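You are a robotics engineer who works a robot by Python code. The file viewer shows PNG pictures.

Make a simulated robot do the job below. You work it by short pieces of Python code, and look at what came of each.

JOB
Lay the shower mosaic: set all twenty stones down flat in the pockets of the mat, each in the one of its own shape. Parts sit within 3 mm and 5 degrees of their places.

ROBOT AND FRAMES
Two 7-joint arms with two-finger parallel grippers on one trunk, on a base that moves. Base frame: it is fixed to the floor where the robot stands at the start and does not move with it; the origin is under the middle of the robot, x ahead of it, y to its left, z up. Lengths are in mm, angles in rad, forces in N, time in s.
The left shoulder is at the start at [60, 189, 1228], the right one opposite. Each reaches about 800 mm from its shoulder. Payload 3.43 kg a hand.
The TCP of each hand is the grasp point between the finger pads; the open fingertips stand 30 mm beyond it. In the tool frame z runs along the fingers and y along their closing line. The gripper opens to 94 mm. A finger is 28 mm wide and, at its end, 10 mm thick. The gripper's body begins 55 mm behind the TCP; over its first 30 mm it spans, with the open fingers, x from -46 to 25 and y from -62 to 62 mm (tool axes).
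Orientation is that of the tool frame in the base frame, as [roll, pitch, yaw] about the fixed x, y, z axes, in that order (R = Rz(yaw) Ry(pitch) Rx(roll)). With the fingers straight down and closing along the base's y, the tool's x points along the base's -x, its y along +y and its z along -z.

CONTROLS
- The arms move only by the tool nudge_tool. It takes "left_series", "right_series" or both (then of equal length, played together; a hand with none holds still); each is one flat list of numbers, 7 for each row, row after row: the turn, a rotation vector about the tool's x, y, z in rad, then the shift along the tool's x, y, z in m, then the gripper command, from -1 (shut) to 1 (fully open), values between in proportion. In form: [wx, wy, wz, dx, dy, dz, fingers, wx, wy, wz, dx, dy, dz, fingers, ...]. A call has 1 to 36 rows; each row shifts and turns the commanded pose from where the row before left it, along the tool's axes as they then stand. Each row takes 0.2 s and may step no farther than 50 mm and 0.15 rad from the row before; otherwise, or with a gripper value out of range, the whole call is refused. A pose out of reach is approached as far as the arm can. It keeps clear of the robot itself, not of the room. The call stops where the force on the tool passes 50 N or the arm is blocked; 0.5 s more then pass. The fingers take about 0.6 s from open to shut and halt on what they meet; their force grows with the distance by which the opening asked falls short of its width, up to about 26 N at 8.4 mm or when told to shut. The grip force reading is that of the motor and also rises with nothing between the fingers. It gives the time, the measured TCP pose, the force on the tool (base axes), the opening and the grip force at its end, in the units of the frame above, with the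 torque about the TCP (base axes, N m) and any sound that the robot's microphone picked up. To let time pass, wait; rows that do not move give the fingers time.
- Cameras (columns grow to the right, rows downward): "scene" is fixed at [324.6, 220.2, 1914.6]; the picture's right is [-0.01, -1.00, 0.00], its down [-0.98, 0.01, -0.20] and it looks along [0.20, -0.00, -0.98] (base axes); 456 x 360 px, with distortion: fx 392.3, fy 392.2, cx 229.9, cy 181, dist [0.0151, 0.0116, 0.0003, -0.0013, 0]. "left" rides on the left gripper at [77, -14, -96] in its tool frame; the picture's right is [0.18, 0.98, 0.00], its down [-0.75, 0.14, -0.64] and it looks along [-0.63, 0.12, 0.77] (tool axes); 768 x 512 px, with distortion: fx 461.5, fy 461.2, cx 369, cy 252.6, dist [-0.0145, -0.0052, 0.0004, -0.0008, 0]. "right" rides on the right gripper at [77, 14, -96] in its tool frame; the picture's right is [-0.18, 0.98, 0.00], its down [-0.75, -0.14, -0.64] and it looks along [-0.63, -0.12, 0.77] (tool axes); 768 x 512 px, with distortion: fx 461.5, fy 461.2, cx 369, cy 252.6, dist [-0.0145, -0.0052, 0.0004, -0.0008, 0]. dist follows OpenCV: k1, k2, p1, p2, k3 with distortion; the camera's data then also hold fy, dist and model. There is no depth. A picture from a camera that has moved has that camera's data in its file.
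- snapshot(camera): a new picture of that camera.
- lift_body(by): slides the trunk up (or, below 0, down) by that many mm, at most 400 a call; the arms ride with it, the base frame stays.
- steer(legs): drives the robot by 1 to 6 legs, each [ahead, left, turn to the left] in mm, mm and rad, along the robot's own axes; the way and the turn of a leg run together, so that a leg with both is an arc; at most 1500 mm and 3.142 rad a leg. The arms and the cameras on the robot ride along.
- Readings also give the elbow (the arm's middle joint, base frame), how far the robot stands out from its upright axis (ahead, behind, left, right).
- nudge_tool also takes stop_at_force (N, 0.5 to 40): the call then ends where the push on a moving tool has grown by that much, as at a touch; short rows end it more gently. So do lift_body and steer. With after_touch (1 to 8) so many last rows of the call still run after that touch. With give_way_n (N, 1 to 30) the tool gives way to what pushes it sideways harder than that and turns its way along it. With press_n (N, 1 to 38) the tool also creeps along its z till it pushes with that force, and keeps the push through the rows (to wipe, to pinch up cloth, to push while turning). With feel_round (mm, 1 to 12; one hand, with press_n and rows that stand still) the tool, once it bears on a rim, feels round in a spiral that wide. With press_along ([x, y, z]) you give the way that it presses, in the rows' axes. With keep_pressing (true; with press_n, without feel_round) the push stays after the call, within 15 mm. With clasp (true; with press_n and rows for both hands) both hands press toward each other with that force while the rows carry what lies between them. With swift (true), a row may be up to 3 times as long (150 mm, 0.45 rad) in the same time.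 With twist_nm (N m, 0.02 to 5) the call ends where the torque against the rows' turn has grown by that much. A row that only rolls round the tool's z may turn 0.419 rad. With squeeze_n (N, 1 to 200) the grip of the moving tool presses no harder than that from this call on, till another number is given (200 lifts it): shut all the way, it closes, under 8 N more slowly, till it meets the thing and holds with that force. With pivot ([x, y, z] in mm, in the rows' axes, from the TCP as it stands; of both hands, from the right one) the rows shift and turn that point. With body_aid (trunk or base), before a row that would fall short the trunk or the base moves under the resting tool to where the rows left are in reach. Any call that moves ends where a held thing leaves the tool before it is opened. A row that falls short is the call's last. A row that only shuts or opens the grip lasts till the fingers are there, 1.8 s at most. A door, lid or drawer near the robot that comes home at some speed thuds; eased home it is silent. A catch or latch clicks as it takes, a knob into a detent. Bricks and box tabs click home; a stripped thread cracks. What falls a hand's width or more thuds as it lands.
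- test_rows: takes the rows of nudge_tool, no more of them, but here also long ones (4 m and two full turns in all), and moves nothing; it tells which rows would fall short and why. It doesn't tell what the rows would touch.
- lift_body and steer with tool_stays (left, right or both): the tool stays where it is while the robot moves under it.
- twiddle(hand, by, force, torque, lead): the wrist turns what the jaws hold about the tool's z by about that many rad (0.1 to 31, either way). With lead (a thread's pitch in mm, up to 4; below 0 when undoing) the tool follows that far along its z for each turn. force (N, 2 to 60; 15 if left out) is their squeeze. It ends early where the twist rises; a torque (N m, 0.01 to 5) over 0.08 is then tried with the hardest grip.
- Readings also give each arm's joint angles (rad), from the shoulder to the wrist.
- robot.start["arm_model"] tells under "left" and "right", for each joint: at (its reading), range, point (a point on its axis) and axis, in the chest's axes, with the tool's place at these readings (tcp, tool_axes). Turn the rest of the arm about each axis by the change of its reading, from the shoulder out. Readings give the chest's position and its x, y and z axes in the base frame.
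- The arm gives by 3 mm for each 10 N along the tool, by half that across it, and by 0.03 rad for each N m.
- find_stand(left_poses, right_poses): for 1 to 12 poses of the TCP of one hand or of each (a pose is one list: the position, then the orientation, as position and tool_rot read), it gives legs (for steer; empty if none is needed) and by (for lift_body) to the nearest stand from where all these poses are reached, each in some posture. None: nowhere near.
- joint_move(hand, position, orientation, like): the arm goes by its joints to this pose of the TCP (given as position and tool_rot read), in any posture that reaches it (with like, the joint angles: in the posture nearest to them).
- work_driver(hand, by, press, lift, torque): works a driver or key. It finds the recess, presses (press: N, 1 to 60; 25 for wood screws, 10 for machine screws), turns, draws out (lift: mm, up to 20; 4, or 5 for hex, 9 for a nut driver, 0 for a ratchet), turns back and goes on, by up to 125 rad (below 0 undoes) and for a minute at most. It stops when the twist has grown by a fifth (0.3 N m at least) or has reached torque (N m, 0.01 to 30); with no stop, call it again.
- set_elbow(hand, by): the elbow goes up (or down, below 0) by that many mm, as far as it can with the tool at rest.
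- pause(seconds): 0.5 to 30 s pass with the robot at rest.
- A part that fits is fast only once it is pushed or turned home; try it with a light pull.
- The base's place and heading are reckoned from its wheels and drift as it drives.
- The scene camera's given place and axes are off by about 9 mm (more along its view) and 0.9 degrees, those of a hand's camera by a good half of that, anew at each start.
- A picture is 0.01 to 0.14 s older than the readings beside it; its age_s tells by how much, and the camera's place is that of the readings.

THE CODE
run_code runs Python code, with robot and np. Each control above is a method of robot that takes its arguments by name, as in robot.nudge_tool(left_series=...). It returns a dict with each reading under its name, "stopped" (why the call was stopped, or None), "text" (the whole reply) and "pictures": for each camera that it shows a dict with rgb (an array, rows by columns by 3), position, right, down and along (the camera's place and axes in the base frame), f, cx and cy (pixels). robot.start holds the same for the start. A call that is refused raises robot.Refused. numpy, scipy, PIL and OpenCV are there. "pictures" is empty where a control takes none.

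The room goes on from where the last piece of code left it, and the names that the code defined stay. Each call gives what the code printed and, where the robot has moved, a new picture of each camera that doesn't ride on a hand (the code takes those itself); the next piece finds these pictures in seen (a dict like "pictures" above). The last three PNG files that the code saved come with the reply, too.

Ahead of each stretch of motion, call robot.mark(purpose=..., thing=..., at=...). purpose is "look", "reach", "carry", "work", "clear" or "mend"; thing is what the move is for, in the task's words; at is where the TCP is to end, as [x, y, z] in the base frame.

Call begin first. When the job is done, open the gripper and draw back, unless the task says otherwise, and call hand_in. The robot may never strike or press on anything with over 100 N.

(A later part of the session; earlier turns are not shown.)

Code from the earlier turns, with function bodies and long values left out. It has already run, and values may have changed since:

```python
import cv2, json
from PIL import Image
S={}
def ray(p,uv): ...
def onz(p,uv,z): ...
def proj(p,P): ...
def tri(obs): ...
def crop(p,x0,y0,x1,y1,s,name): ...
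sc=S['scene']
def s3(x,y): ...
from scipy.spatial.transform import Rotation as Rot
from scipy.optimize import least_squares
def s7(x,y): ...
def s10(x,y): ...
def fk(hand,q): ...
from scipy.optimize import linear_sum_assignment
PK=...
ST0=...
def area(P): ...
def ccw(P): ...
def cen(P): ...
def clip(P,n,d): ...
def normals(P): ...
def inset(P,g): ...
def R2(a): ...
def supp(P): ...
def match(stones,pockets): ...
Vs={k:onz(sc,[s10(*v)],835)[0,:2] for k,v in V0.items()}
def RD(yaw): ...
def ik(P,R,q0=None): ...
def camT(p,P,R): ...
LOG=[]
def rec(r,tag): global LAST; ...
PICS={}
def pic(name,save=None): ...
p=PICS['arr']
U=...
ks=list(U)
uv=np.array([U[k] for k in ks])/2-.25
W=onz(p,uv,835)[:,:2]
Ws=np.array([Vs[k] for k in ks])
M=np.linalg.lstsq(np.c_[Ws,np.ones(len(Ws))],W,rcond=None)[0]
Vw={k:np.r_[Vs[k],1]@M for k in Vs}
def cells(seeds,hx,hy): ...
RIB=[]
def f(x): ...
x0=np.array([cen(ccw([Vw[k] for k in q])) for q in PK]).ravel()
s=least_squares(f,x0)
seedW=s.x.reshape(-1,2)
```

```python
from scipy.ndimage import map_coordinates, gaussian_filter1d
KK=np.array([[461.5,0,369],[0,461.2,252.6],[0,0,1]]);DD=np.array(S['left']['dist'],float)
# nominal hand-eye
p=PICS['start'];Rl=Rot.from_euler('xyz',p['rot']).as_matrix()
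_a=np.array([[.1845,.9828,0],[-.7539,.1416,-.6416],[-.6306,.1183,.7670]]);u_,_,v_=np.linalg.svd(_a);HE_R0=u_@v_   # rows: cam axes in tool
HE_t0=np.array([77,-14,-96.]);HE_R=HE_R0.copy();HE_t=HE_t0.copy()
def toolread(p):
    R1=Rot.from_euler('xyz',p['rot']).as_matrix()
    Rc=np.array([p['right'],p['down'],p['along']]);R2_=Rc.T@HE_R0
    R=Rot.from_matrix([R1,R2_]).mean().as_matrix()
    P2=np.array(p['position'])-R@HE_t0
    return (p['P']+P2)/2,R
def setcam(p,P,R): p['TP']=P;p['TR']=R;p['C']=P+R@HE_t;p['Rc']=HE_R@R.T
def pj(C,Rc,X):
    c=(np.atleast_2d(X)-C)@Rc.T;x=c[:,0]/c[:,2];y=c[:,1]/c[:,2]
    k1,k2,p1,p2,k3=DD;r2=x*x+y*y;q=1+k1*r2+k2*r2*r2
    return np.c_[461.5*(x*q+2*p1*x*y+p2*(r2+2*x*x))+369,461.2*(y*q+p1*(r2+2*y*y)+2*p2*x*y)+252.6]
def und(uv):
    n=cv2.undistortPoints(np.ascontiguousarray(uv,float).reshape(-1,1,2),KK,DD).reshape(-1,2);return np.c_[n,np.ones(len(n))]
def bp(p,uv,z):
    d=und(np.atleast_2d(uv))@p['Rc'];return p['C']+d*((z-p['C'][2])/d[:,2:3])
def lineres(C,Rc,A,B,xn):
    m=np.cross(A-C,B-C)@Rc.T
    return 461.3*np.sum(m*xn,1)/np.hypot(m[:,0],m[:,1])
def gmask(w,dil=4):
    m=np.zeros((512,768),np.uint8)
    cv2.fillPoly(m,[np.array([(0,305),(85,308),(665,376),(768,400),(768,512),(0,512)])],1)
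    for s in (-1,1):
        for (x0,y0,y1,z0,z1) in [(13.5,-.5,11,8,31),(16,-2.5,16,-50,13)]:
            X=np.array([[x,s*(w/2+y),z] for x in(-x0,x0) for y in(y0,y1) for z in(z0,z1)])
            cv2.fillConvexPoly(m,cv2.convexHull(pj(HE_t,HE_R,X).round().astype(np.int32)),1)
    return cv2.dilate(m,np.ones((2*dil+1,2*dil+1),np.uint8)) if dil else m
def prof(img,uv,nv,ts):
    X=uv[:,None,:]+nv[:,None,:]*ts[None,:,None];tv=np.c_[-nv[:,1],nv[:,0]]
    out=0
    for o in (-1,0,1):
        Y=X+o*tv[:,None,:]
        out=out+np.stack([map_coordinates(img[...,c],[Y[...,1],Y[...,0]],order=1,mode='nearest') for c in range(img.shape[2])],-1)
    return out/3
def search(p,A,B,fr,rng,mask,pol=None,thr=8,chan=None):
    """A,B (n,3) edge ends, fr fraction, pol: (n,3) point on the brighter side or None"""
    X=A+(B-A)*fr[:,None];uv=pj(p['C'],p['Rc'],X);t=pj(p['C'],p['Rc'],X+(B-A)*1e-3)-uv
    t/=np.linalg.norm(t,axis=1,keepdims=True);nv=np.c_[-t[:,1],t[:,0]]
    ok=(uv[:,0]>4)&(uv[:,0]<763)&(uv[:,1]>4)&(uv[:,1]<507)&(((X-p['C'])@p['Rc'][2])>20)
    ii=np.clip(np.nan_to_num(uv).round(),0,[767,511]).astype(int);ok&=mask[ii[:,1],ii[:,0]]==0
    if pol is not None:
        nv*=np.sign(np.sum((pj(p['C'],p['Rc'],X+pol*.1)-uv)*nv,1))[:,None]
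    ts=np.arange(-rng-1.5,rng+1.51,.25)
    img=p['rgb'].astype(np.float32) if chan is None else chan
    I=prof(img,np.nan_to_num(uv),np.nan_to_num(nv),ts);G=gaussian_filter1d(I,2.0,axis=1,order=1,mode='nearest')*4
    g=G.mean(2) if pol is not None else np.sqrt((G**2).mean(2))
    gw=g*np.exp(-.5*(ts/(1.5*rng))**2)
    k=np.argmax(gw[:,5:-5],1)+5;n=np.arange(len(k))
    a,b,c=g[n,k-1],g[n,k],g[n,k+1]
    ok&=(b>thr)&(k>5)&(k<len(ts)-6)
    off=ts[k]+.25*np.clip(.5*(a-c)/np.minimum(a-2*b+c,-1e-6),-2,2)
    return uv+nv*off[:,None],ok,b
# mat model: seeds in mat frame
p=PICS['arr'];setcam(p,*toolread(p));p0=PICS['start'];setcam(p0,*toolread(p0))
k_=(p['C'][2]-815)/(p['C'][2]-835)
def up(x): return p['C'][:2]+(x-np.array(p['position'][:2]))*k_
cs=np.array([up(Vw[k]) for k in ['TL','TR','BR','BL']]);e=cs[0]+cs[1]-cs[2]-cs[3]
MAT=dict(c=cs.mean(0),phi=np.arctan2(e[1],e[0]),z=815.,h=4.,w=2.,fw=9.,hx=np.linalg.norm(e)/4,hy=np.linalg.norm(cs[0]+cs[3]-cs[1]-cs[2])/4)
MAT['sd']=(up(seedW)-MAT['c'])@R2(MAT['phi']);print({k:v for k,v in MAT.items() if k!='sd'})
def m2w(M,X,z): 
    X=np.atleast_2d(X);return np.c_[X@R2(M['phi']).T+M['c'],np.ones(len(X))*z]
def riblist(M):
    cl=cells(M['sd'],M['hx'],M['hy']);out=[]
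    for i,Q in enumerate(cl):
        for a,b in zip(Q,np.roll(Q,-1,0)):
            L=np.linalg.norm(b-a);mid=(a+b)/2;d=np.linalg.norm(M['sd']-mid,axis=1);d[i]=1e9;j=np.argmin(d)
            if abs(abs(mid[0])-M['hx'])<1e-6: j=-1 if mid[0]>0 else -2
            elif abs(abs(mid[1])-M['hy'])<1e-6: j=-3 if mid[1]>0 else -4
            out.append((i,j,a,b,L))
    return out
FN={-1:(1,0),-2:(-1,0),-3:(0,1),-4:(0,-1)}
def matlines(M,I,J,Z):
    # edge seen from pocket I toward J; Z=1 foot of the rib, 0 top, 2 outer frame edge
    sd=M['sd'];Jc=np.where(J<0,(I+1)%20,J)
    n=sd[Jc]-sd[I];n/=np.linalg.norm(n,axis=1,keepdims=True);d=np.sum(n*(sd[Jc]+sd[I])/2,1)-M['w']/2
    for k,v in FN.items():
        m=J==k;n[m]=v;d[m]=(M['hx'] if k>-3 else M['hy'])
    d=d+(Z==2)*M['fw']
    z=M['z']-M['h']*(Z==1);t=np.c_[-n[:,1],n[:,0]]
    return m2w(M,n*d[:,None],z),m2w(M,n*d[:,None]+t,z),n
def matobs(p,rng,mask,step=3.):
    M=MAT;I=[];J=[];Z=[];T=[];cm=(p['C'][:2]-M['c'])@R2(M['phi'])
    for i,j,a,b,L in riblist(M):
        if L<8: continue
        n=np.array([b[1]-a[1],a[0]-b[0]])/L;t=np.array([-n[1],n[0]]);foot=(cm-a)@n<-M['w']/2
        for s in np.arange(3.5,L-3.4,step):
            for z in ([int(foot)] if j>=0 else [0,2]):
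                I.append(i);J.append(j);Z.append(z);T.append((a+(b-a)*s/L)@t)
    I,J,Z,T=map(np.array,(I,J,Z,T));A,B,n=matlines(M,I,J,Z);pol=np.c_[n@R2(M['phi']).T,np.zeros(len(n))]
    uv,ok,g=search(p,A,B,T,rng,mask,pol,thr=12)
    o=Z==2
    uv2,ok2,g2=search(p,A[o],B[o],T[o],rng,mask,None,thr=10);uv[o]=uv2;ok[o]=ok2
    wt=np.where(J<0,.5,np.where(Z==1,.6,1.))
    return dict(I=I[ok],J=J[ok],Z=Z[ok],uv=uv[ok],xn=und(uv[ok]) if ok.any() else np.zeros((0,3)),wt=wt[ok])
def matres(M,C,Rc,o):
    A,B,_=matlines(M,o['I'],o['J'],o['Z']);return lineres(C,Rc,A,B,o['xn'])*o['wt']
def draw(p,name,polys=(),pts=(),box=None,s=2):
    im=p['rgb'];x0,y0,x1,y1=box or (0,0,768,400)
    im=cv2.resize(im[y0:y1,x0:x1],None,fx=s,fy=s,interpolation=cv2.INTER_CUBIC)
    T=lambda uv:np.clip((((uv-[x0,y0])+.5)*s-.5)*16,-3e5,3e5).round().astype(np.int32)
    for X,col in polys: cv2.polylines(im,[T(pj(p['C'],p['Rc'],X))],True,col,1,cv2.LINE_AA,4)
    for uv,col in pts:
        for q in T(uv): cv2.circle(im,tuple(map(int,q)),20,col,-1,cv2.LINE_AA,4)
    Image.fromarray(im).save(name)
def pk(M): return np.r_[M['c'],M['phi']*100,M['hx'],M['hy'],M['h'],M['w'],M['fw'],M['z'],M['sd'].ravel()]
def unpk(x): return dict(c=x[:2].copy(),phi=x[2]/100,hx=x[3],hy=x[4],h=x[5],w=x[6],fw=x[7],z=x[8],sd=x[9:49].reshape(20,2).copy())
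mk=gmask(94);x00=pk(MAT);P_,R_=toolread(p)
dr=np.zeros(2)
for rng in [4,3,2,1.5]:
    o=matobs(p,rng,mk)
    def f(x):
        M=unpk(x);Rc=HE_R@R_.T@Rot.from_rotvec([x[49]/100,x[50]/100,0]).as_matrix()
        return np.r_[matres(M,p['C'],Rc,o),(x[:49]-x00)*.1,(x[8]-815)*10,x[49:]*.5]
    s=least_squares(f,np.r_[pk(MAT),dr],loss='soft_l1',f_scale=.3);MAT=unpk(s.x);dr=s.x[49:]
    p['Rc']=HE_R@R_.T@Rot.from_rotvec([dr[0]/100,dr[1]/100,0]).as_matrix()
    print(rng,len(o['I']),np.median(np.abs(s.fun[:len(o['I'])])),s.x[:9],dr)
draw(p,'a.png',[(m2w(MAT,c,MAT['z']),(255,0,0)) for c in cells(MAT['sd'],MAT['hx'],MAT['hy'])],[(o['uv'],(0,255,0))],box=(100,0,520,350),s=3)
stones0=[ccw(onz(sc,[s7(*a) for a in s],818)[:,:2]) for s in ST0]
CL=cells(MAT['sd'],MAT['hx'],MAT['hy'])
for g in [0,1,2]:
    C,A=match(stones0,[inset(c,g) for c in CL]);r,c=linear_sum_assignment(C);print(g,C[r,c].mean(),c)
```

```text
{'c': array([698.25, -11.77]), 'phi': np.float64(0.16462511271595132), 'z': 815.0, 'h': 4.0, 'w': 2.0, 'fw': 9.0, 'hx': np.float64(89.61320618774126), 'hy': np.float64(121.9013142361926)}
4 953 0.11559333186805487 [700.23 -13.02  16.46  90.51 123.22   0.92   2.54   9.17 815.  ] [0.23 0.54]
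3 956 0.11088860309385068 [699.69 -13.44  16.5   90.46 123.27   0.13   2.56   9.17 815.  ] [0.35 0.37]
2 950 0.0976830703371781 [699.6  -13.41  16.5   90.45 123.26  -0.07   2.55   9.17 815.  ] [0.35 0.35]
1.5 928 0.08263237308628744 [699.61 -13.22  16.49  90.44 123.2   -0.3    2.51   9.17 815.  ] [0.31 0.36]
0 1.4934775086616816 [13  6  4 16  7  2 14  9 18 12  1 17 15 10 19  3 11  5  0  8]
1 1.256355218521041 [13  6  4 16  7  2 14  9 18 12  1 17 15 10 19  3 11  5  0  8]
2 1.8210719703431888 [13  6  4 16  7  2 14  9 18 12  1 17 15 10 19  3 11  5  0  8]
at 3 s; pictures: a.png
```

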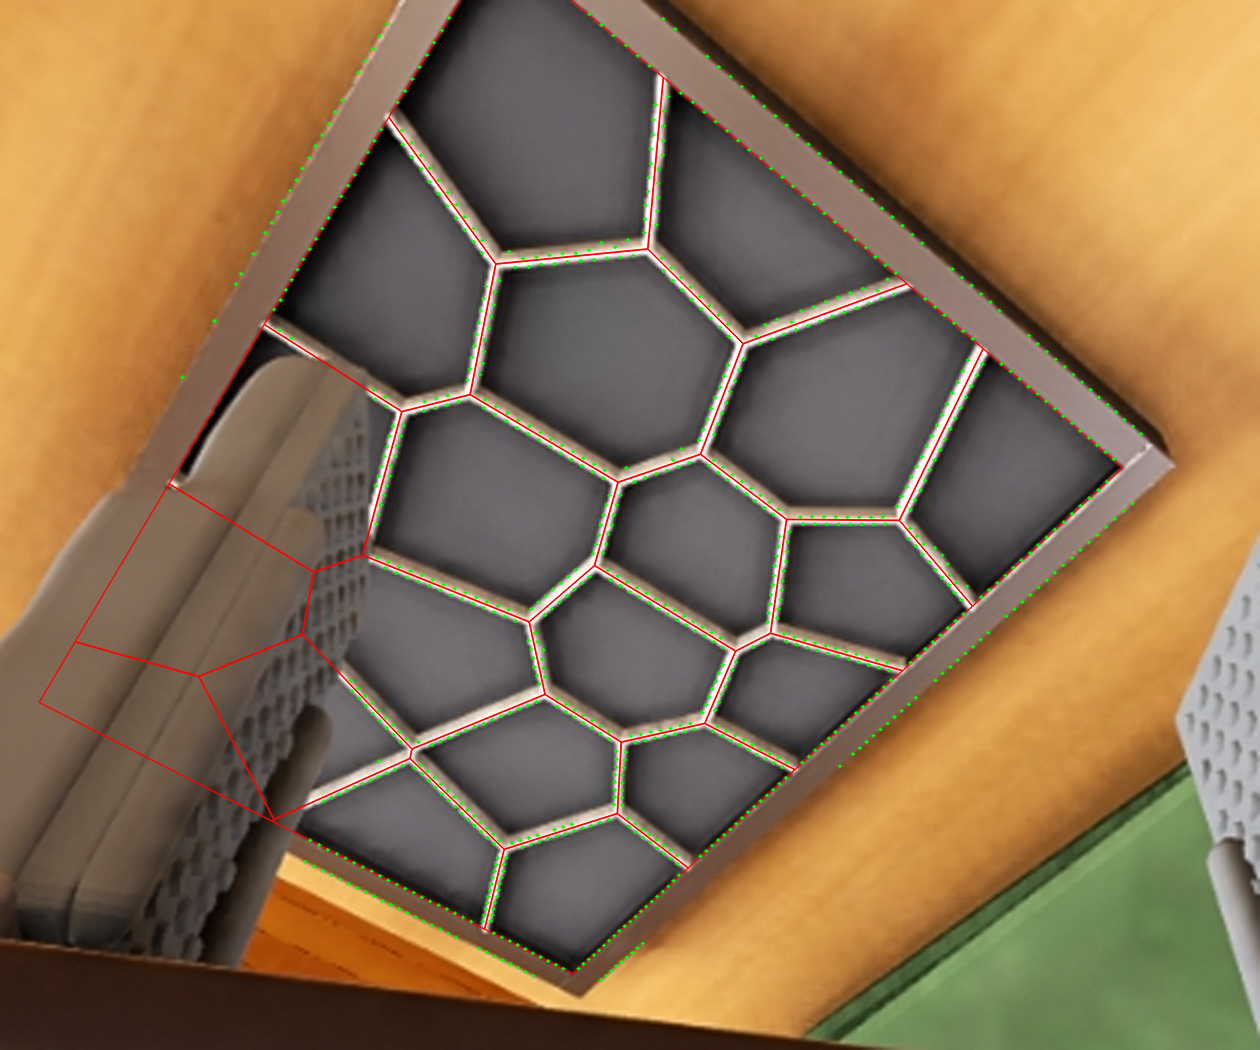

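```python
ASG=list(c);ANG=[np.radians(A[i,c[i]]) for i in range(20)]   # rotate stone (world) by ANG -> cell (mat frame)
STONE_OF={j:i for i,j in enumerate(ASG)}
def grasps(Q,hw=11.5):
    out=[];N=normals(Q);c0=cen(Q)
    for k in range(len(Q)):
        n=N[k];t=np.array([-n[1],n[0]]);L=(Q-c0)@np.c_[t,n];ea,eb=sorted([L[k,0],L[(k+1)%len(Q),0]])
        if eb-ea<12: continue
        for s in np.arange(-14,14.1,1):
            a,b=max(ea,s-hw),min(eb,s+hw)
            if b-a<10: continue
            Z=clip(clip(L,np.array([1.,0]),s+hw),np.array([-1.,0]),-(s-hw))
            ym=Z[:,1].min();near=Z[Z[:,1]<ym+.35,0];x0,x1=near.min(),near.max()
            # span that the soft pad really touches
            Z2=clip(Z,np.array([0,1.]),ym+.7);x0,x1=Z2[:,0].min(),Z2[:,0].max();xc=(x0+x1)/2
            mg=min(xc-a,b-xc);inp=hw-abs(xc-s)
            out.append(dict(k=k,s=s,mg=mg,inp=inp,span=x1-x0,w=L[k,1]-ym,n=n,t=t,ctr=c0+t*s+n*(L[k,1]+ym)/2,xc=xc,score=min(mg,inp+2,9)+min(x1-x0,12)*.15-.08*abs(xc)-.03*abs(s)))
    return out
def foot(g,op=3.,hx=13.5):
    return [np.array([g['ctr']+g['t']*x+sg*g['n']*(g['w']/2+y) for x,y in[(-hx,-.5),(hx,-.5),(hx,10+op),(-hx,10+op)]]) for sg in(-1,1)]
def sep(A,B):
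    A=ccw(A);B=ccw(B);best=-1e9
    for P,Q in((A,B),(B,A)):
        N=normals(P);best=max(best,((Q@N.T).min(0)-np.sum(P*N,1)).max())
    return best
def plan_grasps():
    GR={}
    for j in range(20):
        gs=grasps(SH[j]);best=max(g['score'] for g in gs);keep={}
        for g in gs:
            if g['score']<min(6,best-.5): continue
            g['blk']=frozenset(k for k in range(20) if k!=j and min(sep(F,SH[k]) for F in foot(g))<1)
            key=(g['k'],g['blk'])
            if key not in keep or keep[key]['score']<g['score']: keep[key]=g
        GR[j]=list(keep.values())
    return GR
SH=[inset(c,2) for c in CL];GR=plan_grasps()
for j in range(20):
    print(j,'stone',STONE_OF[j],[(g['k'],int(g['s']),round(g['score'],1),int(g['w']),sorted(g['blk'])) for g in GR[j]])
sh=np.array([297,174.3])
print('reach pockets',[int(np.linalg.norm(m2w(MAT,cen(c),0)[0,:2]-sh)) for c in CL])
print('reach stones',[int(np.linalg.norm(cen(s)-[0,10]-sh)) for s in stones0])
```

```text
0 stone 18 [(2, -12, np.float64(7.9), 41, [5]), (3, 10, np.float64(8.3), 48, [1])]
1 stone 10 [(0, -1, np.float64(6.6), 50, [2, 5, 6]), (0, 2, np.float64(8.9), 50, [5, 6]), (0, 4, np.float64(8.8), 50, [0, 5, 6]), (1, 0, np.float64(6.2), 43, [0, 2, 6]), (1, 1, np.float64(6.2), 43, [0, 2, 5, 6]), (3, 0, np.float64(9.2), 48, [0, 6]), (3, 4, np.float64(8.1), 48, [0, 2, 6]), (4, 0, np.float64(9.5), 39, [0, 2, 5])]
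2 stone 5 [(0, 1, np.float64(9.4), 35, [6, 7]), (0, 4, np.float64(9.3), 35, [1, 6, 7]), (1, -5, np.float64(8.7), 39, [1, 3])]
3 stone 15 [(0, 0, np.float64(9.2), 40, [7, 8]), (4, 9, np.float64(8.1), 47, [2, 4])]
4 stone 2 [(0, -2, np.float64(6.1), 65, [3, 8, 9]), (0, -1, np.float64(6.1), 65, [3, 8]), (1, 0, np.float64(9.4), 44, [8, 9]), (2, 2, np.float64(8.7), 65, [3, 9]), (2, 3, np.float64(8.7), 65, [3, 8, 9])]
5 stone 17 [(0, -11, np.float64(9.6), 49, [0, 1, 6, 11]), (0, -10, np.float64(9.7), 49, [0, 1, 11]), (0, -4, np.float64(10.4), 49, [0, 11]), (0, 1, np.float64(10.7), 49, [0, 10, 11]), (1, -3, np.float64(9.9), 60, [0, 1, 6]), (1, -2, np.float64(9.4), 60, [1, 6]), (1, -1, np.float64(8.9), 60, [1, 6, 10]), (2, -1, np.float64(9.1), 53, [0, 1, 10]), (3, 2, np.float64(10.6), 49, [0, 10, 11]), (3, 4, np.float64(10.4), 49, [0, 11]), (3, 10, np.float64(9.7), 49, [0, 1, 11]), (3, 11, np.float64(9.7), 49, [0, 1, 6, 11]), (4, -7, np.float64(8.3), 60, [6, 10, 11]), (4, -3, np.float64(10.2), 60, [6, 10]), (4, -2, np.float64(9.7), 61, [1, 6, 10]), (4, 1, np.float64(8.1), 61, [1, 6]), (4, 3, np.float64(7.6), 61, [0, 1, 6])]
6 stone 1 [(1, -3, np.float64(9.1), 43, [1, 7, 12]), (2, -6, np.float64(6.7), 38, [1, 5, 7]), (2, 2, np.float64(6.2), 39, [5, 7]), (3, -2, np.float64(9.5), 54, [1, 2, 5, 7, 11]), (3, 0, np.float64(9.6), 54, [1, 2, 5, 7, 11, 12]), (3, 1, np.float64(9.5), 54, [1, 2, 7, 11, 12]), (3, 4, np.float64(8.3), 54, [2, 7, 11, 12]), (5, -7, np.float64(9.2), 39, [5, 7, 11, 12]), (5, -6, np.float64(8.8), 39, [5, 7, 11]), (5, 0, np.float64(6.4), 39, [5, 7]), (5, 6, np.float64(6.7), 38, [1, 5, 7])]
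7 stone 4 [(0, 0, np.float64(9.1), 53, [3, 6, 8, 12]), (0, 1, np.float64(9.1), 53, [3, 6, 12]), (0, 2, np.float64(9.1), 53, [2, 3, 6, 12]), (1, -1, np.float64(6.8), 51, [2, 3, 12, 13]), (1, 2, np.float64(9.1), 51, [2, 12, 13]), (1, 3, np.float64(9.0), 51, [2, 6, 12, 13]), (2, -9, np.float64(9.8), 42, [2, 3, 6, 8]), (2, -6, np.float64(9.9), 42, [3, 6, 8]), (2, 0, np.float64(6.6), 42, [6, 8]), (2, 6, np.float64(6.9), 41, [6, 8, 13]), (2, 12, np.float64(6.2), 41, [6, 8, 12, 13]), (3, -5, np.float64(7.4), 52, [2, 3, 6, 12]), (3, -3, np.float64(9.3), 52, [2, 3, 12]), (3, 0, np.float64(9.4), 52, [2, 3, 12, 13]), (4, -4, np.float64(9.1), 50, [2, 6, 12, 13]), (4, -3, np.float64(9.1), 50, [2, 6, 13]), (4, 0, np.float64(9.2), 50, [2, 6, 8, 13]), (5, -6, np.float64(6.9), 41, [6, 8, 13]), (5, 2, np.float64(6.3), 42, [6, 8])]
8 stone 19 [(0, -14, np.float64(6.4), 42, [4, 9, 13, 14]), (0, -10, np.float64(6.9), 43, [4, 9, 13]), (0, -6, np.float64(7.3), 43, [4, 13]), (0, 5, np.float64(6.0), 43, [3, 4, 13]), (1, -1, np.float64(7.8), 56, [3, 4, 9, 13, 14]), (1, 1, np.float64(9.2), 56, [3, 9, 13, 14]), (1, 4, np.float64(9.1), 56, [3, 7, 9, 13, 14]), (3, -9, np.float64(9.8), 43, [3, 4, 7, 13]), (3, -7, np.float64(9.9), 43, [3, 4, 13]), (3, 6, np.float64(7.3), 43, [4, 13]), (3, 12, np.float64(6.6), 42, [4, 9, 13]), (3, 13, np.float64(6.5), 42, [4, 9, 13, 14]), (5, 1, np.float64(9.2), 52, [3, 7, 9])]
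9 stone 7 [(0, -13, np.float64(7.8), 44, [8, 13, 14]), (1, -7, np.float64(7.5), 64, [4, 14, 19]), (1, 0, np.float64(7.7), 64, [4, 8, 14, 19]), (3, 0, np.float64(9.0), 63, [4, 14])]
10 stone 13 [(0, -8, np.float64(8.8), 30, [5, 11])]
11 stone 16 [(0, -7, np.float64(8.1), 53, [5, 6, 12, 16]), (0, -5, np.float64(8.3), 53, [5, 6, 16]), (0, -1, np.float64(8.1), 53, [5, 16]), (0, 4, np.float64(10.2), 54, [5, 15, 16]), (0, 5, np.float64(10.1), 54, [5, 10, 15, 16]), (2, -3, np.float64(7.4), 52, [6, 10, 12, 15]), (2, 0, np.float64(9.4), 52, [6, 12, 15]), (3, -4, np.float64(7.5), 54, [5, 10, 15, 16]), (3, 3, np.float64(8.2), 53, [5, 16]), (3, 5, np.float64(8.3), 53, [5, 6, 16]), (3, 6, np.float64(8.2), 53, [5, 6, 12, 16]), (4, -2, np.float64(9.2), 50, [10, 12, 15])]
12 stone 9 [(3, -3, np.float64(6.7), 60, [7, 11, 13, 16]), (3, 0, np.float64(6.9), 60, [7, 11, 13, 16, 17]), (3, 4, np.float64(6.7), 60, [7, 13, 16, 17]), (4, 0, np.float64(10.4), 52, [6, 7, 17]), (5, -13, np.float64(8.5), 51, [11, 13, 16, 17]), (5, -10, np.float64(8.6), 51, [11, 13, 16])]
13 stone 0 [(0, -11, np.float64(7.0), 56, [8, 14, 17, 18]), (0, -7, np.float64(9.5), 56, [8, 17, 18]), (0, -4, np.float64(9.6), 56, [8, 12, 17, 18]), (2, -11, np.float64(6.8), 53, [7, 8, 9, 12, 14]), (2, -5, np.float64(8.5), 53, [8, 9, 12, 14]), (5, 4, np.float64(8.8), 52, [7, 12, 14])]
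14 stone 6 [(0, -5, np.float64(9.8), 47, [9, 18, 19]), (0, 6, np.float64(6.1), 46, [9, 18]), (3, -6, np.float64(6.1), 46, [9, 18]), (4, 9, np.float64(8.3), 46, [8, 9, 13, 19])]
15 stone 12 [(0, 0, np.float64(9.1), 52, [10, 16]), (2, 3, np.float64(8.8), 53, [10, 11]), (2, 7, np.float64(8.7), 53, [10, 11, 16]), (3, 2, np.float64(9.0), 50, [10, 16]), (3, 7, np.float64(8.3), 50, [10, 11, 16]), (4, -4, np.float64(7.4), 58, [11, 16]), (4, 0, np.float64(9.2), 58, [11])]
16 stone 3 [(0, 8, np.float64(8.4), 41, [11, 12]), (0, 14, np.float64(6.4), 41, [11, 12, 17]), (4, 5, np.float64(8.6), 50, [11, 15, 17]), (4, 6, np.float64(8.5), 50, [15, 17])]
17 stone 11 [(1, -3, np.float64(8.3), 51, [12, 16, 18]), (1, 3, np.float64(9.9), 51, [16, 18]), (2, 11, np.float64(8.2), 43, [12, 13]), (2, 14, np.float64(8.1), 43, [12, 13, 18]), (3, -3, np.float64(9.9), 51, [16, 18]), (3, 2, np.float64(10.4), 51, [12, 16, 18]), (3, 7, np.float64(9.8), 51, [12, 13, 16, 18])]
18 stone 8 [(3, -5, np.float64(8.8), 42, [13, 14]), (4, -10, np.float64(8.4), 55, [17, 19]), (4, -6, np.float64(8.5), 55, [14, 17, 19])]
19 stone 14 [(0, 0, np.float64(9.3), 33, [14, 18])]
reach pockets [462, 474, 499, 521, 553, 425, 445, 472, 502, 523, 378, 390, 418, 455, 476, 338, 358, 393, 429, 471]
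reach stones [632, 579, 526, 492, 469, 574, 519, 464, 415, 391, 529, 460, 399, 350, 319, 484, 410, 342, 285, 238]
at 3 s; pictures: none, as the robot has not moved
```

```python
import random
def cost(order,done=()):
    placed=set(done);c=0
    for j in order:
        c+=min((1 if g['blk']&placed else 0)+.15*max(0,9-g['score']) for g in GR[j]);placed.add(j)
    pos={j:k for k,j in enumerate(order)}
    early=[pos[j] for j in (4,9,3,8,19,14) if j in pos];late=[pos[j] for j in (13,6,2) if j in pos]
    if early and late and max(early)>min(late): c+=3+.1*(max(early)-min(late))
    return c
def anneal(rest,done=(),n=12000,seed=0,first=None):
    rnd=random.Random(seed);o=[j for j in rest if j!=first];rnd.shuffle(o);pre=[first] if first is not None else []
    c=cost(pre+o,done);best=(c,o[:])
    for it in range(n):
        T=.6*(1-it/n)+.01;a,b=rnd.randrange(len(o)),rnd.randrange(len(o));q=o[:];q.insert(b,q.pop(a));d=cost(pre+q,done)
        if d<c or rnd.random()<np.exp((c-d)/T):
            o,c=q,d
            if c<best[0]: best=(c,o[:])
    return best[0],pre+best[1]
for first in [None,8,7,12,14,19]:
    c_,o_=anneal(range(20),first=first,n=6000);print(first,round(c_,2),o_,[j for k,j in enumerate(o_) if all(g['blk']&set(o_[:k]) for g in GR[j])])
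```

```text
None 6.58 [19, 4, 0, 12, 1, 17, 9, 18, 3, 14, 8, 2, 10, 6, 7, 15, 11, 16, 5, 13] [14, 8, 7, 16, 5, 13]
8 6.54 [8, 12, 0, 10, 9, 17, 3, 19, 1, 18, 14, 15, 4, 2, 6, 13, 7, 11, 16, 5] [14, 4, 13, 7, 16, 5]
7 7.44 [7, 19, 8, 12, 11, 0, 9, 1, 15, 17, 18, 5, 3, 10, 4, 14, 13, 16, 6, 2] [10, 4, 14, 13, 16, 6, 2]
12 6.54 [12, 19, 0, 8, 3, 10, 17, 18, 1, 9, 14, 4, 2, 15, 6, 13, 7, 11, 5, 16] [14, 4, 13, 7, 5, 16]
14 7.61 [14, 0, 15, 18, 4, 19, 3, 17, 8, 9, 2, 1, 6, 10, 12, 13, 11, 5, 7, 16] [19, 8, 9, 13, 5, 7, 16]
19 6.54 [19, 15, 8, 12, 3, 9, 4, 17, 0, 18, 10, 14, 1, 2, 6, 11, 16, 5, 7, 13] [4, 14, 16, 5, 7, 13]
at 3 s; pictures: none, as the robot has not moved
```

```python
def wrap(a): return (a+np.pi)%(2*np.pi)-np.pi
def yaw_of(R): return np.arctan2(-R[1,0],-R[0,0])
# stone poses: world = R2(th)@(shape-cen)+xy
SPOSE={i:np.r_[cen(stones0[i])-[0,10],-ANG[i]] for i in range(20)}
def spoly(i,pose=None):
    q=SPOSE[i] if pose is None else pose;Q=SH[ASG[i]];return (Q-cen(Q))@R2(q[2]).T+q[:2]
def gpose(i,g,pose=None):
    q=SPOSE[i] if pose is None else pose;Q=SH[ASG[i]]
    xy=R2(q[2])@(g['ctr']-cen(Q))+q[:2];n=R2(q[2])@g['n'];return xy,np.arctan2(-n[0],n[1])
def ppose(g):
    xy=m2w(MAT,g['ctr'],0)[0,:2];n=R2(MAT['phi'])@g['n'];return xy,np.arctan2(-n[0],n[1])
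for i in (19,9):
  for g in GR[ASG[i]]:
    a,b=gpose(i,g);c_,d=ppose(g);print(i,g['k'],g['s'],round(g['score'],1),a,round(np.degrees(b)),c_,round(np.degrees(d)),'arm',np.degrees(np.arctan2(*(a-sh)[::-1])).round(),np.degrees(np.arctan2(*(c_-sh)[::-1])).round())
CMD=dict(P=toolread(PICS['arr'])[0],R=toolread(PICS['arr'])[1],g=1.)
def gcmd(w): return float(np.clip(2*w/94-1,-1,1))
def torows(poses,start=None):
    P,R=start or (CMD['P'],CMD['R']);out=[]
    for Pn,Rn,g in poses:
        out+=list(Rot.from_matrix(R.T@Rn).as_rotvec())+list(R.T@(Pn-P)/1000)+[g];P,R=Pn,Rn
    return [float(v) for v in out]
def run(poses,tag,**kw):
    r=robot.nudge_tool(left_series=torows(poses),**kw);CMD.update(P=poses[-1][0].copy(),R=poses[-1][1].copy(),g=poses[-1][2]);rec(r,tag)
    LOG[-1]['cmd']=(CMD['P'].copy(),CMD['R'].copy())
    ex=[l for l in r['text'].split('\n') if not any(l.startswith(k) for k in('time_s','left_','right_','trunk','robot x','stands','chest'))]
    if ex: print('   ',ex)
    return r
def ease(s,a=.3):
    s=np.clip(s,0,1);v=1/(1-a)
    return np.where(s<a,v*s*s/(2*a),np.where(s>1-a,1-v*(1-s)**2/(2*a),v*(s-a/2)))
def line(P0,R0,P1,dyaw,g0,g1,n=None,R1=None):
    y0=yaw_of(R0);E=Rot.from_matrix(RD(y0).T@R0).as_rotvec();E1=np.zeros(3) if R1 is None else Rot.from_matrix(RD(y0+dyaw).T@R1).as_rotvec()
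    n=n or int(np.ceil(max(np.linalg.norm(P1-P0)/42,abs(dyaw)/.145,1)/.75))
    out=[]
    for k in range(1,n+1):
        s=float(ease(k/n,.25));out.append((P0+(P1-P0)*s,RD(y0+dyaw*s)@Rot.from_rotvec(E*(1-s)+E1*s).as_matrix(),g0+(g1-g0)*s))
    return out
```

```text
19 0 -14.0 6.4 [506.28 300.54] -36 [735.7 -78.1] -108 arm 31.0 -30.0
19 0 -10.0 6.9 [502.97 302.78] -36 [736.85 -74.26] -108 arm 32.0 -29.0
19 0 -6.0 7.3 [499.66 305.03] -36 [738.   -70.43] -108 arm 33.0 -29.0
19 0 5.0 6.0 [490.56 311.21] -36 [741.16 -59.89] -108 arm 35.0 -28.0
19 1 -1.0 7.8 [496.91 305.33] 24 [737.46 -67.72] -48 arm 33.0 -29.0
19 1 1.0 9.2 [495.09 304.5 ] 24 [736.12 -66.23] -48 arm 33.0 -29.0
19 1 4.0 9.1 [492.36 303.27] 24 [734.12 -63.99] -48 arm 33.0 -29.0
19 3 -9.0 9.8 [487.53 313.94] 148 [742.86 -56.19] 75 arm 36.0 -27.0
19 3 -7.0 9.9 [489.22 312.87] 148 [742.35 -58.12] 75 arm 36.0 -28.0
19 3 6.0 7.3 [500.04 305.66] 148 [738.72 -70.6 ] 75 arm 33.0 -29.0
19 3 12.0 6.6 [505.01 302.29] 148 [736.99 -76.35] 75 arm 32.0 -30.0
19 3 13.0 6.5 [505.84 301.73] 148 [736.7  -77.31] 75 arm 31.0 -30.0
19 5 1.0 9.2 [492.75 310.19] -117 [740.85 -62.3 ] 171 arm 35.0 -28.0
9 3 -3.0 6.7 [651.69 335.69] -86 [676.36  -3.96] 63 arm 24.0 -25.0
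9 3 0.0 6.9 [651.49 338.69] -86 [675.01  -6.65] 63 arm 25.0 -26.0
9 3 4.0 6.7 [651.21 342.68] -86 [673.22 -10.22] 63 arm 25.0 -26.0
9 4 0.0 10.4 [651.73 337.65] -34 [675.33  -5.63] 115 arm 25.0 -25.0
9 5 -13.0 8.5 [661.19 348.45] 52 [661.69 -10.12] -158 arm 26.0 -27.0
9 5 -10.0 8.6 [659.36 346.07] 52 [664.48  -9.  ] -158 arm 25.0 -27.0
at 3 s; pictures: none, as the robot has not moved
```

```python
robot.mark(purpose='reach',thing='green stone, near right',at=[495,304,843])
P1=np.array([495.,300,965]);dy=wrap(np.radians(24)-yaw_of(CMD['R']))
r=run(line(CMD['P'],CMD['R'],P1,dy,1.,gcmd(76)),'to19')
p=pic('s19a');setcam(p,*toolread(p));print(p['TP'],np.degrees(yaw_of(p['TR'])),p['q'])
def P3(Q,z): return np.c_[Q,np.ones(len(Q))*z]
draw(p,'a.png',[(P3(spoly(i),818),(0,255,255)) for i in range(20)])
```

```text
to19 t 6.4 stop None P [494.5, 299.5, 963.9] rot [-3.14, 0.001, -2.726] F [0.3, -0.4, -0.8] w 77.0 gf 0.0
    ["left joints allow a turn about the tool's z of: [5.585, -5.934]"]
[494.56 299.89 965.02] 23.796859436499847 [ 1.47  0.18  0.82  2.08  0.04  0.06 -0.2 ]
at 6 s; pictures: scene, a.png
```

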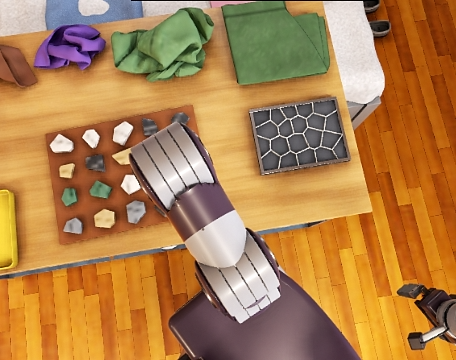

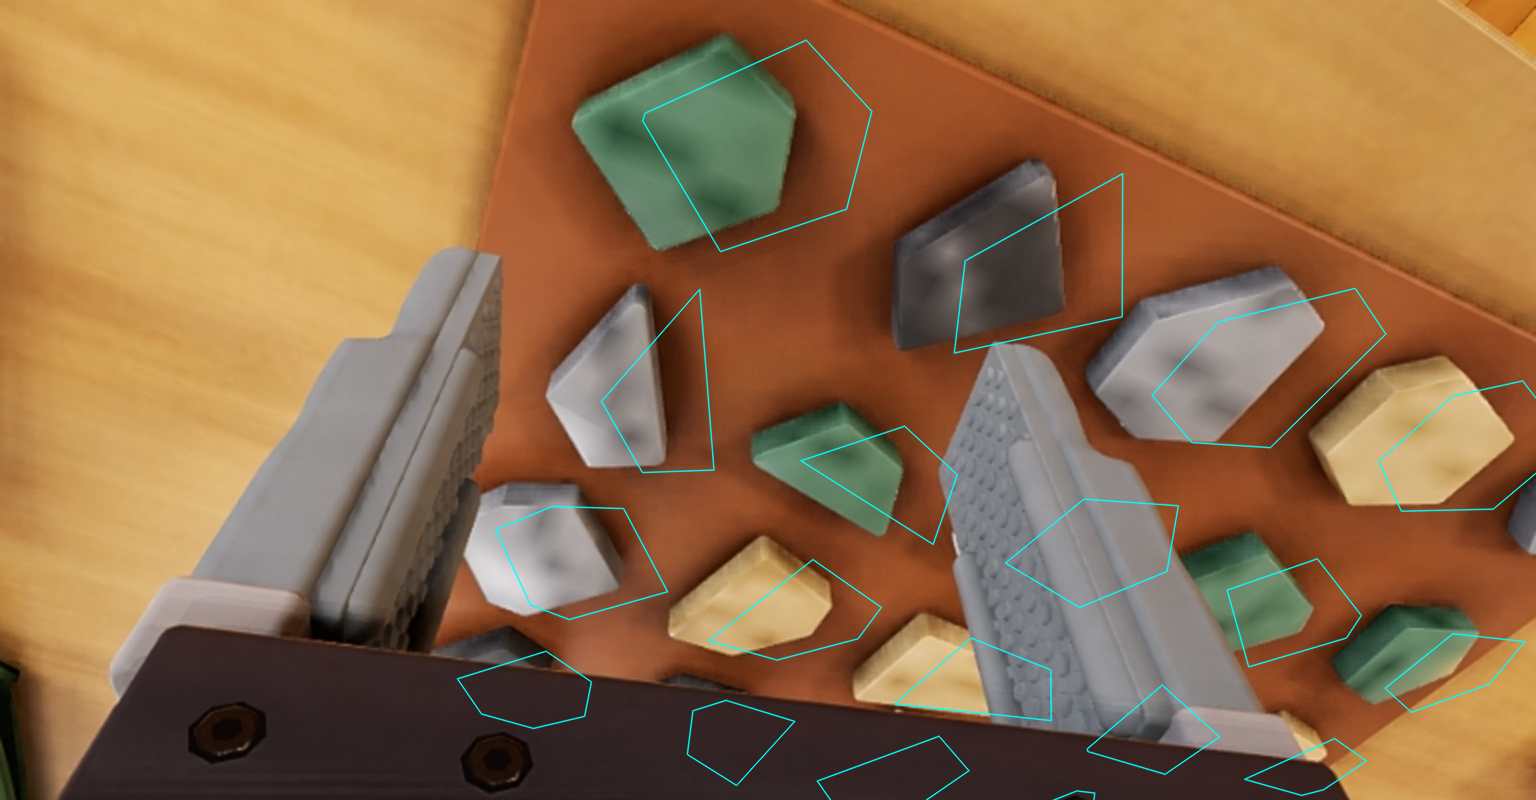

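```python
SM=dict(z=818.,H=12.,g=2.,gf=2.)   # top height on the board, thickness, inset from cell, inset at the frame
def cell_edges(M,j):
    out=[(jj,L) for i,jj,a,b,L in RL if i==j];return out
RL=riblist(MAT)
def edge_nd(M,j,g,gf):
    J=np.array([e[0] for e in cell_edges(M,j)]);sd=M['sd'];Jc=np.where(J<0,(j+1)%20,J)
    n=sd[Jc]-sd[j];n/=np.linalg.norm(n,axis=1,keepdims=True);d=np.sum(n*(sd[Jc]+sd[j])/2,1)-g
    for k,v in FN.items():
        m=J==k;n[m]=v;d[m]=(M['hx'] if k>-3 else M['hy'])-gf
    return n,d,J
def shape(M,j,g,gf):
    n,d,J=edge_nd(M,j,g,gf);Q=M['sd'][j]+np.array([[-200,-200],[200,-200],[200,200],[-200,200.]])
    for a,b in zip(n,d): Q=clip(Q,a,b)
    return Q
def refresh():
    global RL,CL,SH,CC
    RL=riblist(MAT);CL=cells(MAT['sd'],MAT['hx'],MAT['hy']);SH=[shape(MAT,j,SM['g'],SM['gf']) for j in range(20)];CC=[cen(q) for q in SH]
refresh()
def stoneT(q,z):
    return Rot.from_euler('z',q[2]).as_matrix(),np.array([q[0],q[1],z])
def slines(M,sm,j,K,Z,R,t,c0=None):
    n,d,J=edge_nd(M,j,sm['g'],sm['gf']);c0=CC[j] if c0 is None else c0
    n=n[K];d=d[K]-n@c0;tt=np.c_[-n[:,1],n[:,0]];z=-sm['H']*(Z==1)
    return np.c_[n*d[:,None],z]@R.T+t,np.c_[n*d[:,None]+tt,z]@R.T+t
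def sobs(p,j,R,t,rng,mask,step=1.5,inner=True,thr=7,foot=True,chan=None):
    n,d,J=edge_nd(MAT,j,SM['g'],SM['gf']);Q=SH[j];cl=R.T@(p['C']-t);K=[];Z=[];T=[];Wt=[]
    for k in range(len(n)):
        on=np.abs(Q@n[k]-d[k])<1e-6
        if on.sum()<2: continue
        s=(Q[on]-CC[j])@np.array([-n[k,1],n[k,0]]);dist=cl[:2]@n[k]-(d[k]-n[k]@CC[j])
        app=dist/cl[2]*SM['H']*461/np.linalg.norm(cl)*.8
        for x in np.arange(s.min()+3,s.max()-2.9,step):
            if app<.3: K.append(k);Z.append(0);T.append(x);Wt.append(1)
            else:
                if foot and app>3: K.append(k);Z.append(1);T.append(x);Wt.append(.6)
                if inner and app>max(4,rng+1.5): K.append(k);Z.append(2);T.append(x);Wt.append(.4)
    K,Z,T,Wt=map(np.array,(K,Z,T,Wt));A,B=slines(MAT,SM,j,K,Z,R,t)
    uv,ok,g=search(p,A,B,T,rng,mask,None,thr=thr,chan=chan)
    return dict(j=j,K=K[ok],Z=Z[ok],uv=uv[ok],xn=und(uv[ok]) if ok.any() else np.zeros((0,3)),wt=Wt[ok],n=len(K))
def sres(M,sm,C,Rc,o,R,t):
    if len(o['K'])==0: return np.zeros(0)
    A,B=slines(M,sm,o['j'],o['K'],o['Z'],R,t);return lineres(C,Rc,A,B,o['xn'])*o['wt']
def fitstone(p,i,rngs=(8,5,3,2),mask=None,z=None):
    mask=gmask(p.get('w',94)) if mask is None else mask;q=SPOSE[i].copy();z=SM['z'] if z is None else z
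    for rng in rngs:
        o=sobs(p,ASG[i],*stoneT(q,z),rng,mask,inner=rng<=3)
        if len(o['K'])<20: return None,o,9
        q0=q.copy()
        s=least_squares(lambda x:np.r_[sres(MAT,SM,p['C'],p['Rc'],o,*stoneT(x,z)),(x-q0)*[.1,.1,3]],q,loss='soft_l1',f_scale=max(.4,rng/6));q=s.x
    return q,o,np.median(np.abs(s.fun[:-3]))
p=PICS['s19a']
man={19:(687,150),18:(985,265),17:(1212,365),14:(610,395),13:(828,478),9:(542,555),8:(752,603),16:(1415,440)}
d=np.array([bp(p,np.array(v)/2,818)[0,:2]-SPOSE[i][:2] for i,v in man.items()]);print(d)
for i in range(20): SPOSE[i][:2]+=d.mean(0)
for (i,v) in man.items(): SPOSE[i][:2]=bp(p,np.array(v)/2,818)[0,:2]
pts=[]
for i in man:
    q,o,e=fitstone(p,i);print(i,q-SPOSE[i],len(o['K']),o['n'],round(e,2));SPOSE[i]=q;pts.append((o['uv'],(255,255,0)))
draw(p,'a.png',[(P3(spoly(i),SM['z']),(0,255,255)) for i in man],pts,box=(220,0,768,350),s=3)
crop(p,275,5,415,135,9,'b.png')
```

```text
[[ 11.14 -16.45]
 [  6.77 -16.66]
 [  7.24 -15.59]
 [  6.92 -16.35]
 [ 11.97 -18.59]
 [  4.41 -12.83]
 [  3.75 -19.54]
 [  7.84 -21.07]]
19 [-0.22  1.31  0.01] 98 98 0.36
18 [2.28 1.82 0.04] 92 109 0.24
17 [ 1.94 -0.75  0.01] 123 143 0.43
14 [ 1.3   1.23 -0.05] 57 59 0.13
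13 [-2.93  2.72  0.02] 125 125 0.13
9 [ 3.98 -1.97  0.01] 117 153 0.29
8 [ 4.63  3.35 -0.02] 134 156 0.22
16 [ 1.49  3.58 -0.02] 109 109 0.19
at 6 s; pictures: a.png, b.png
```

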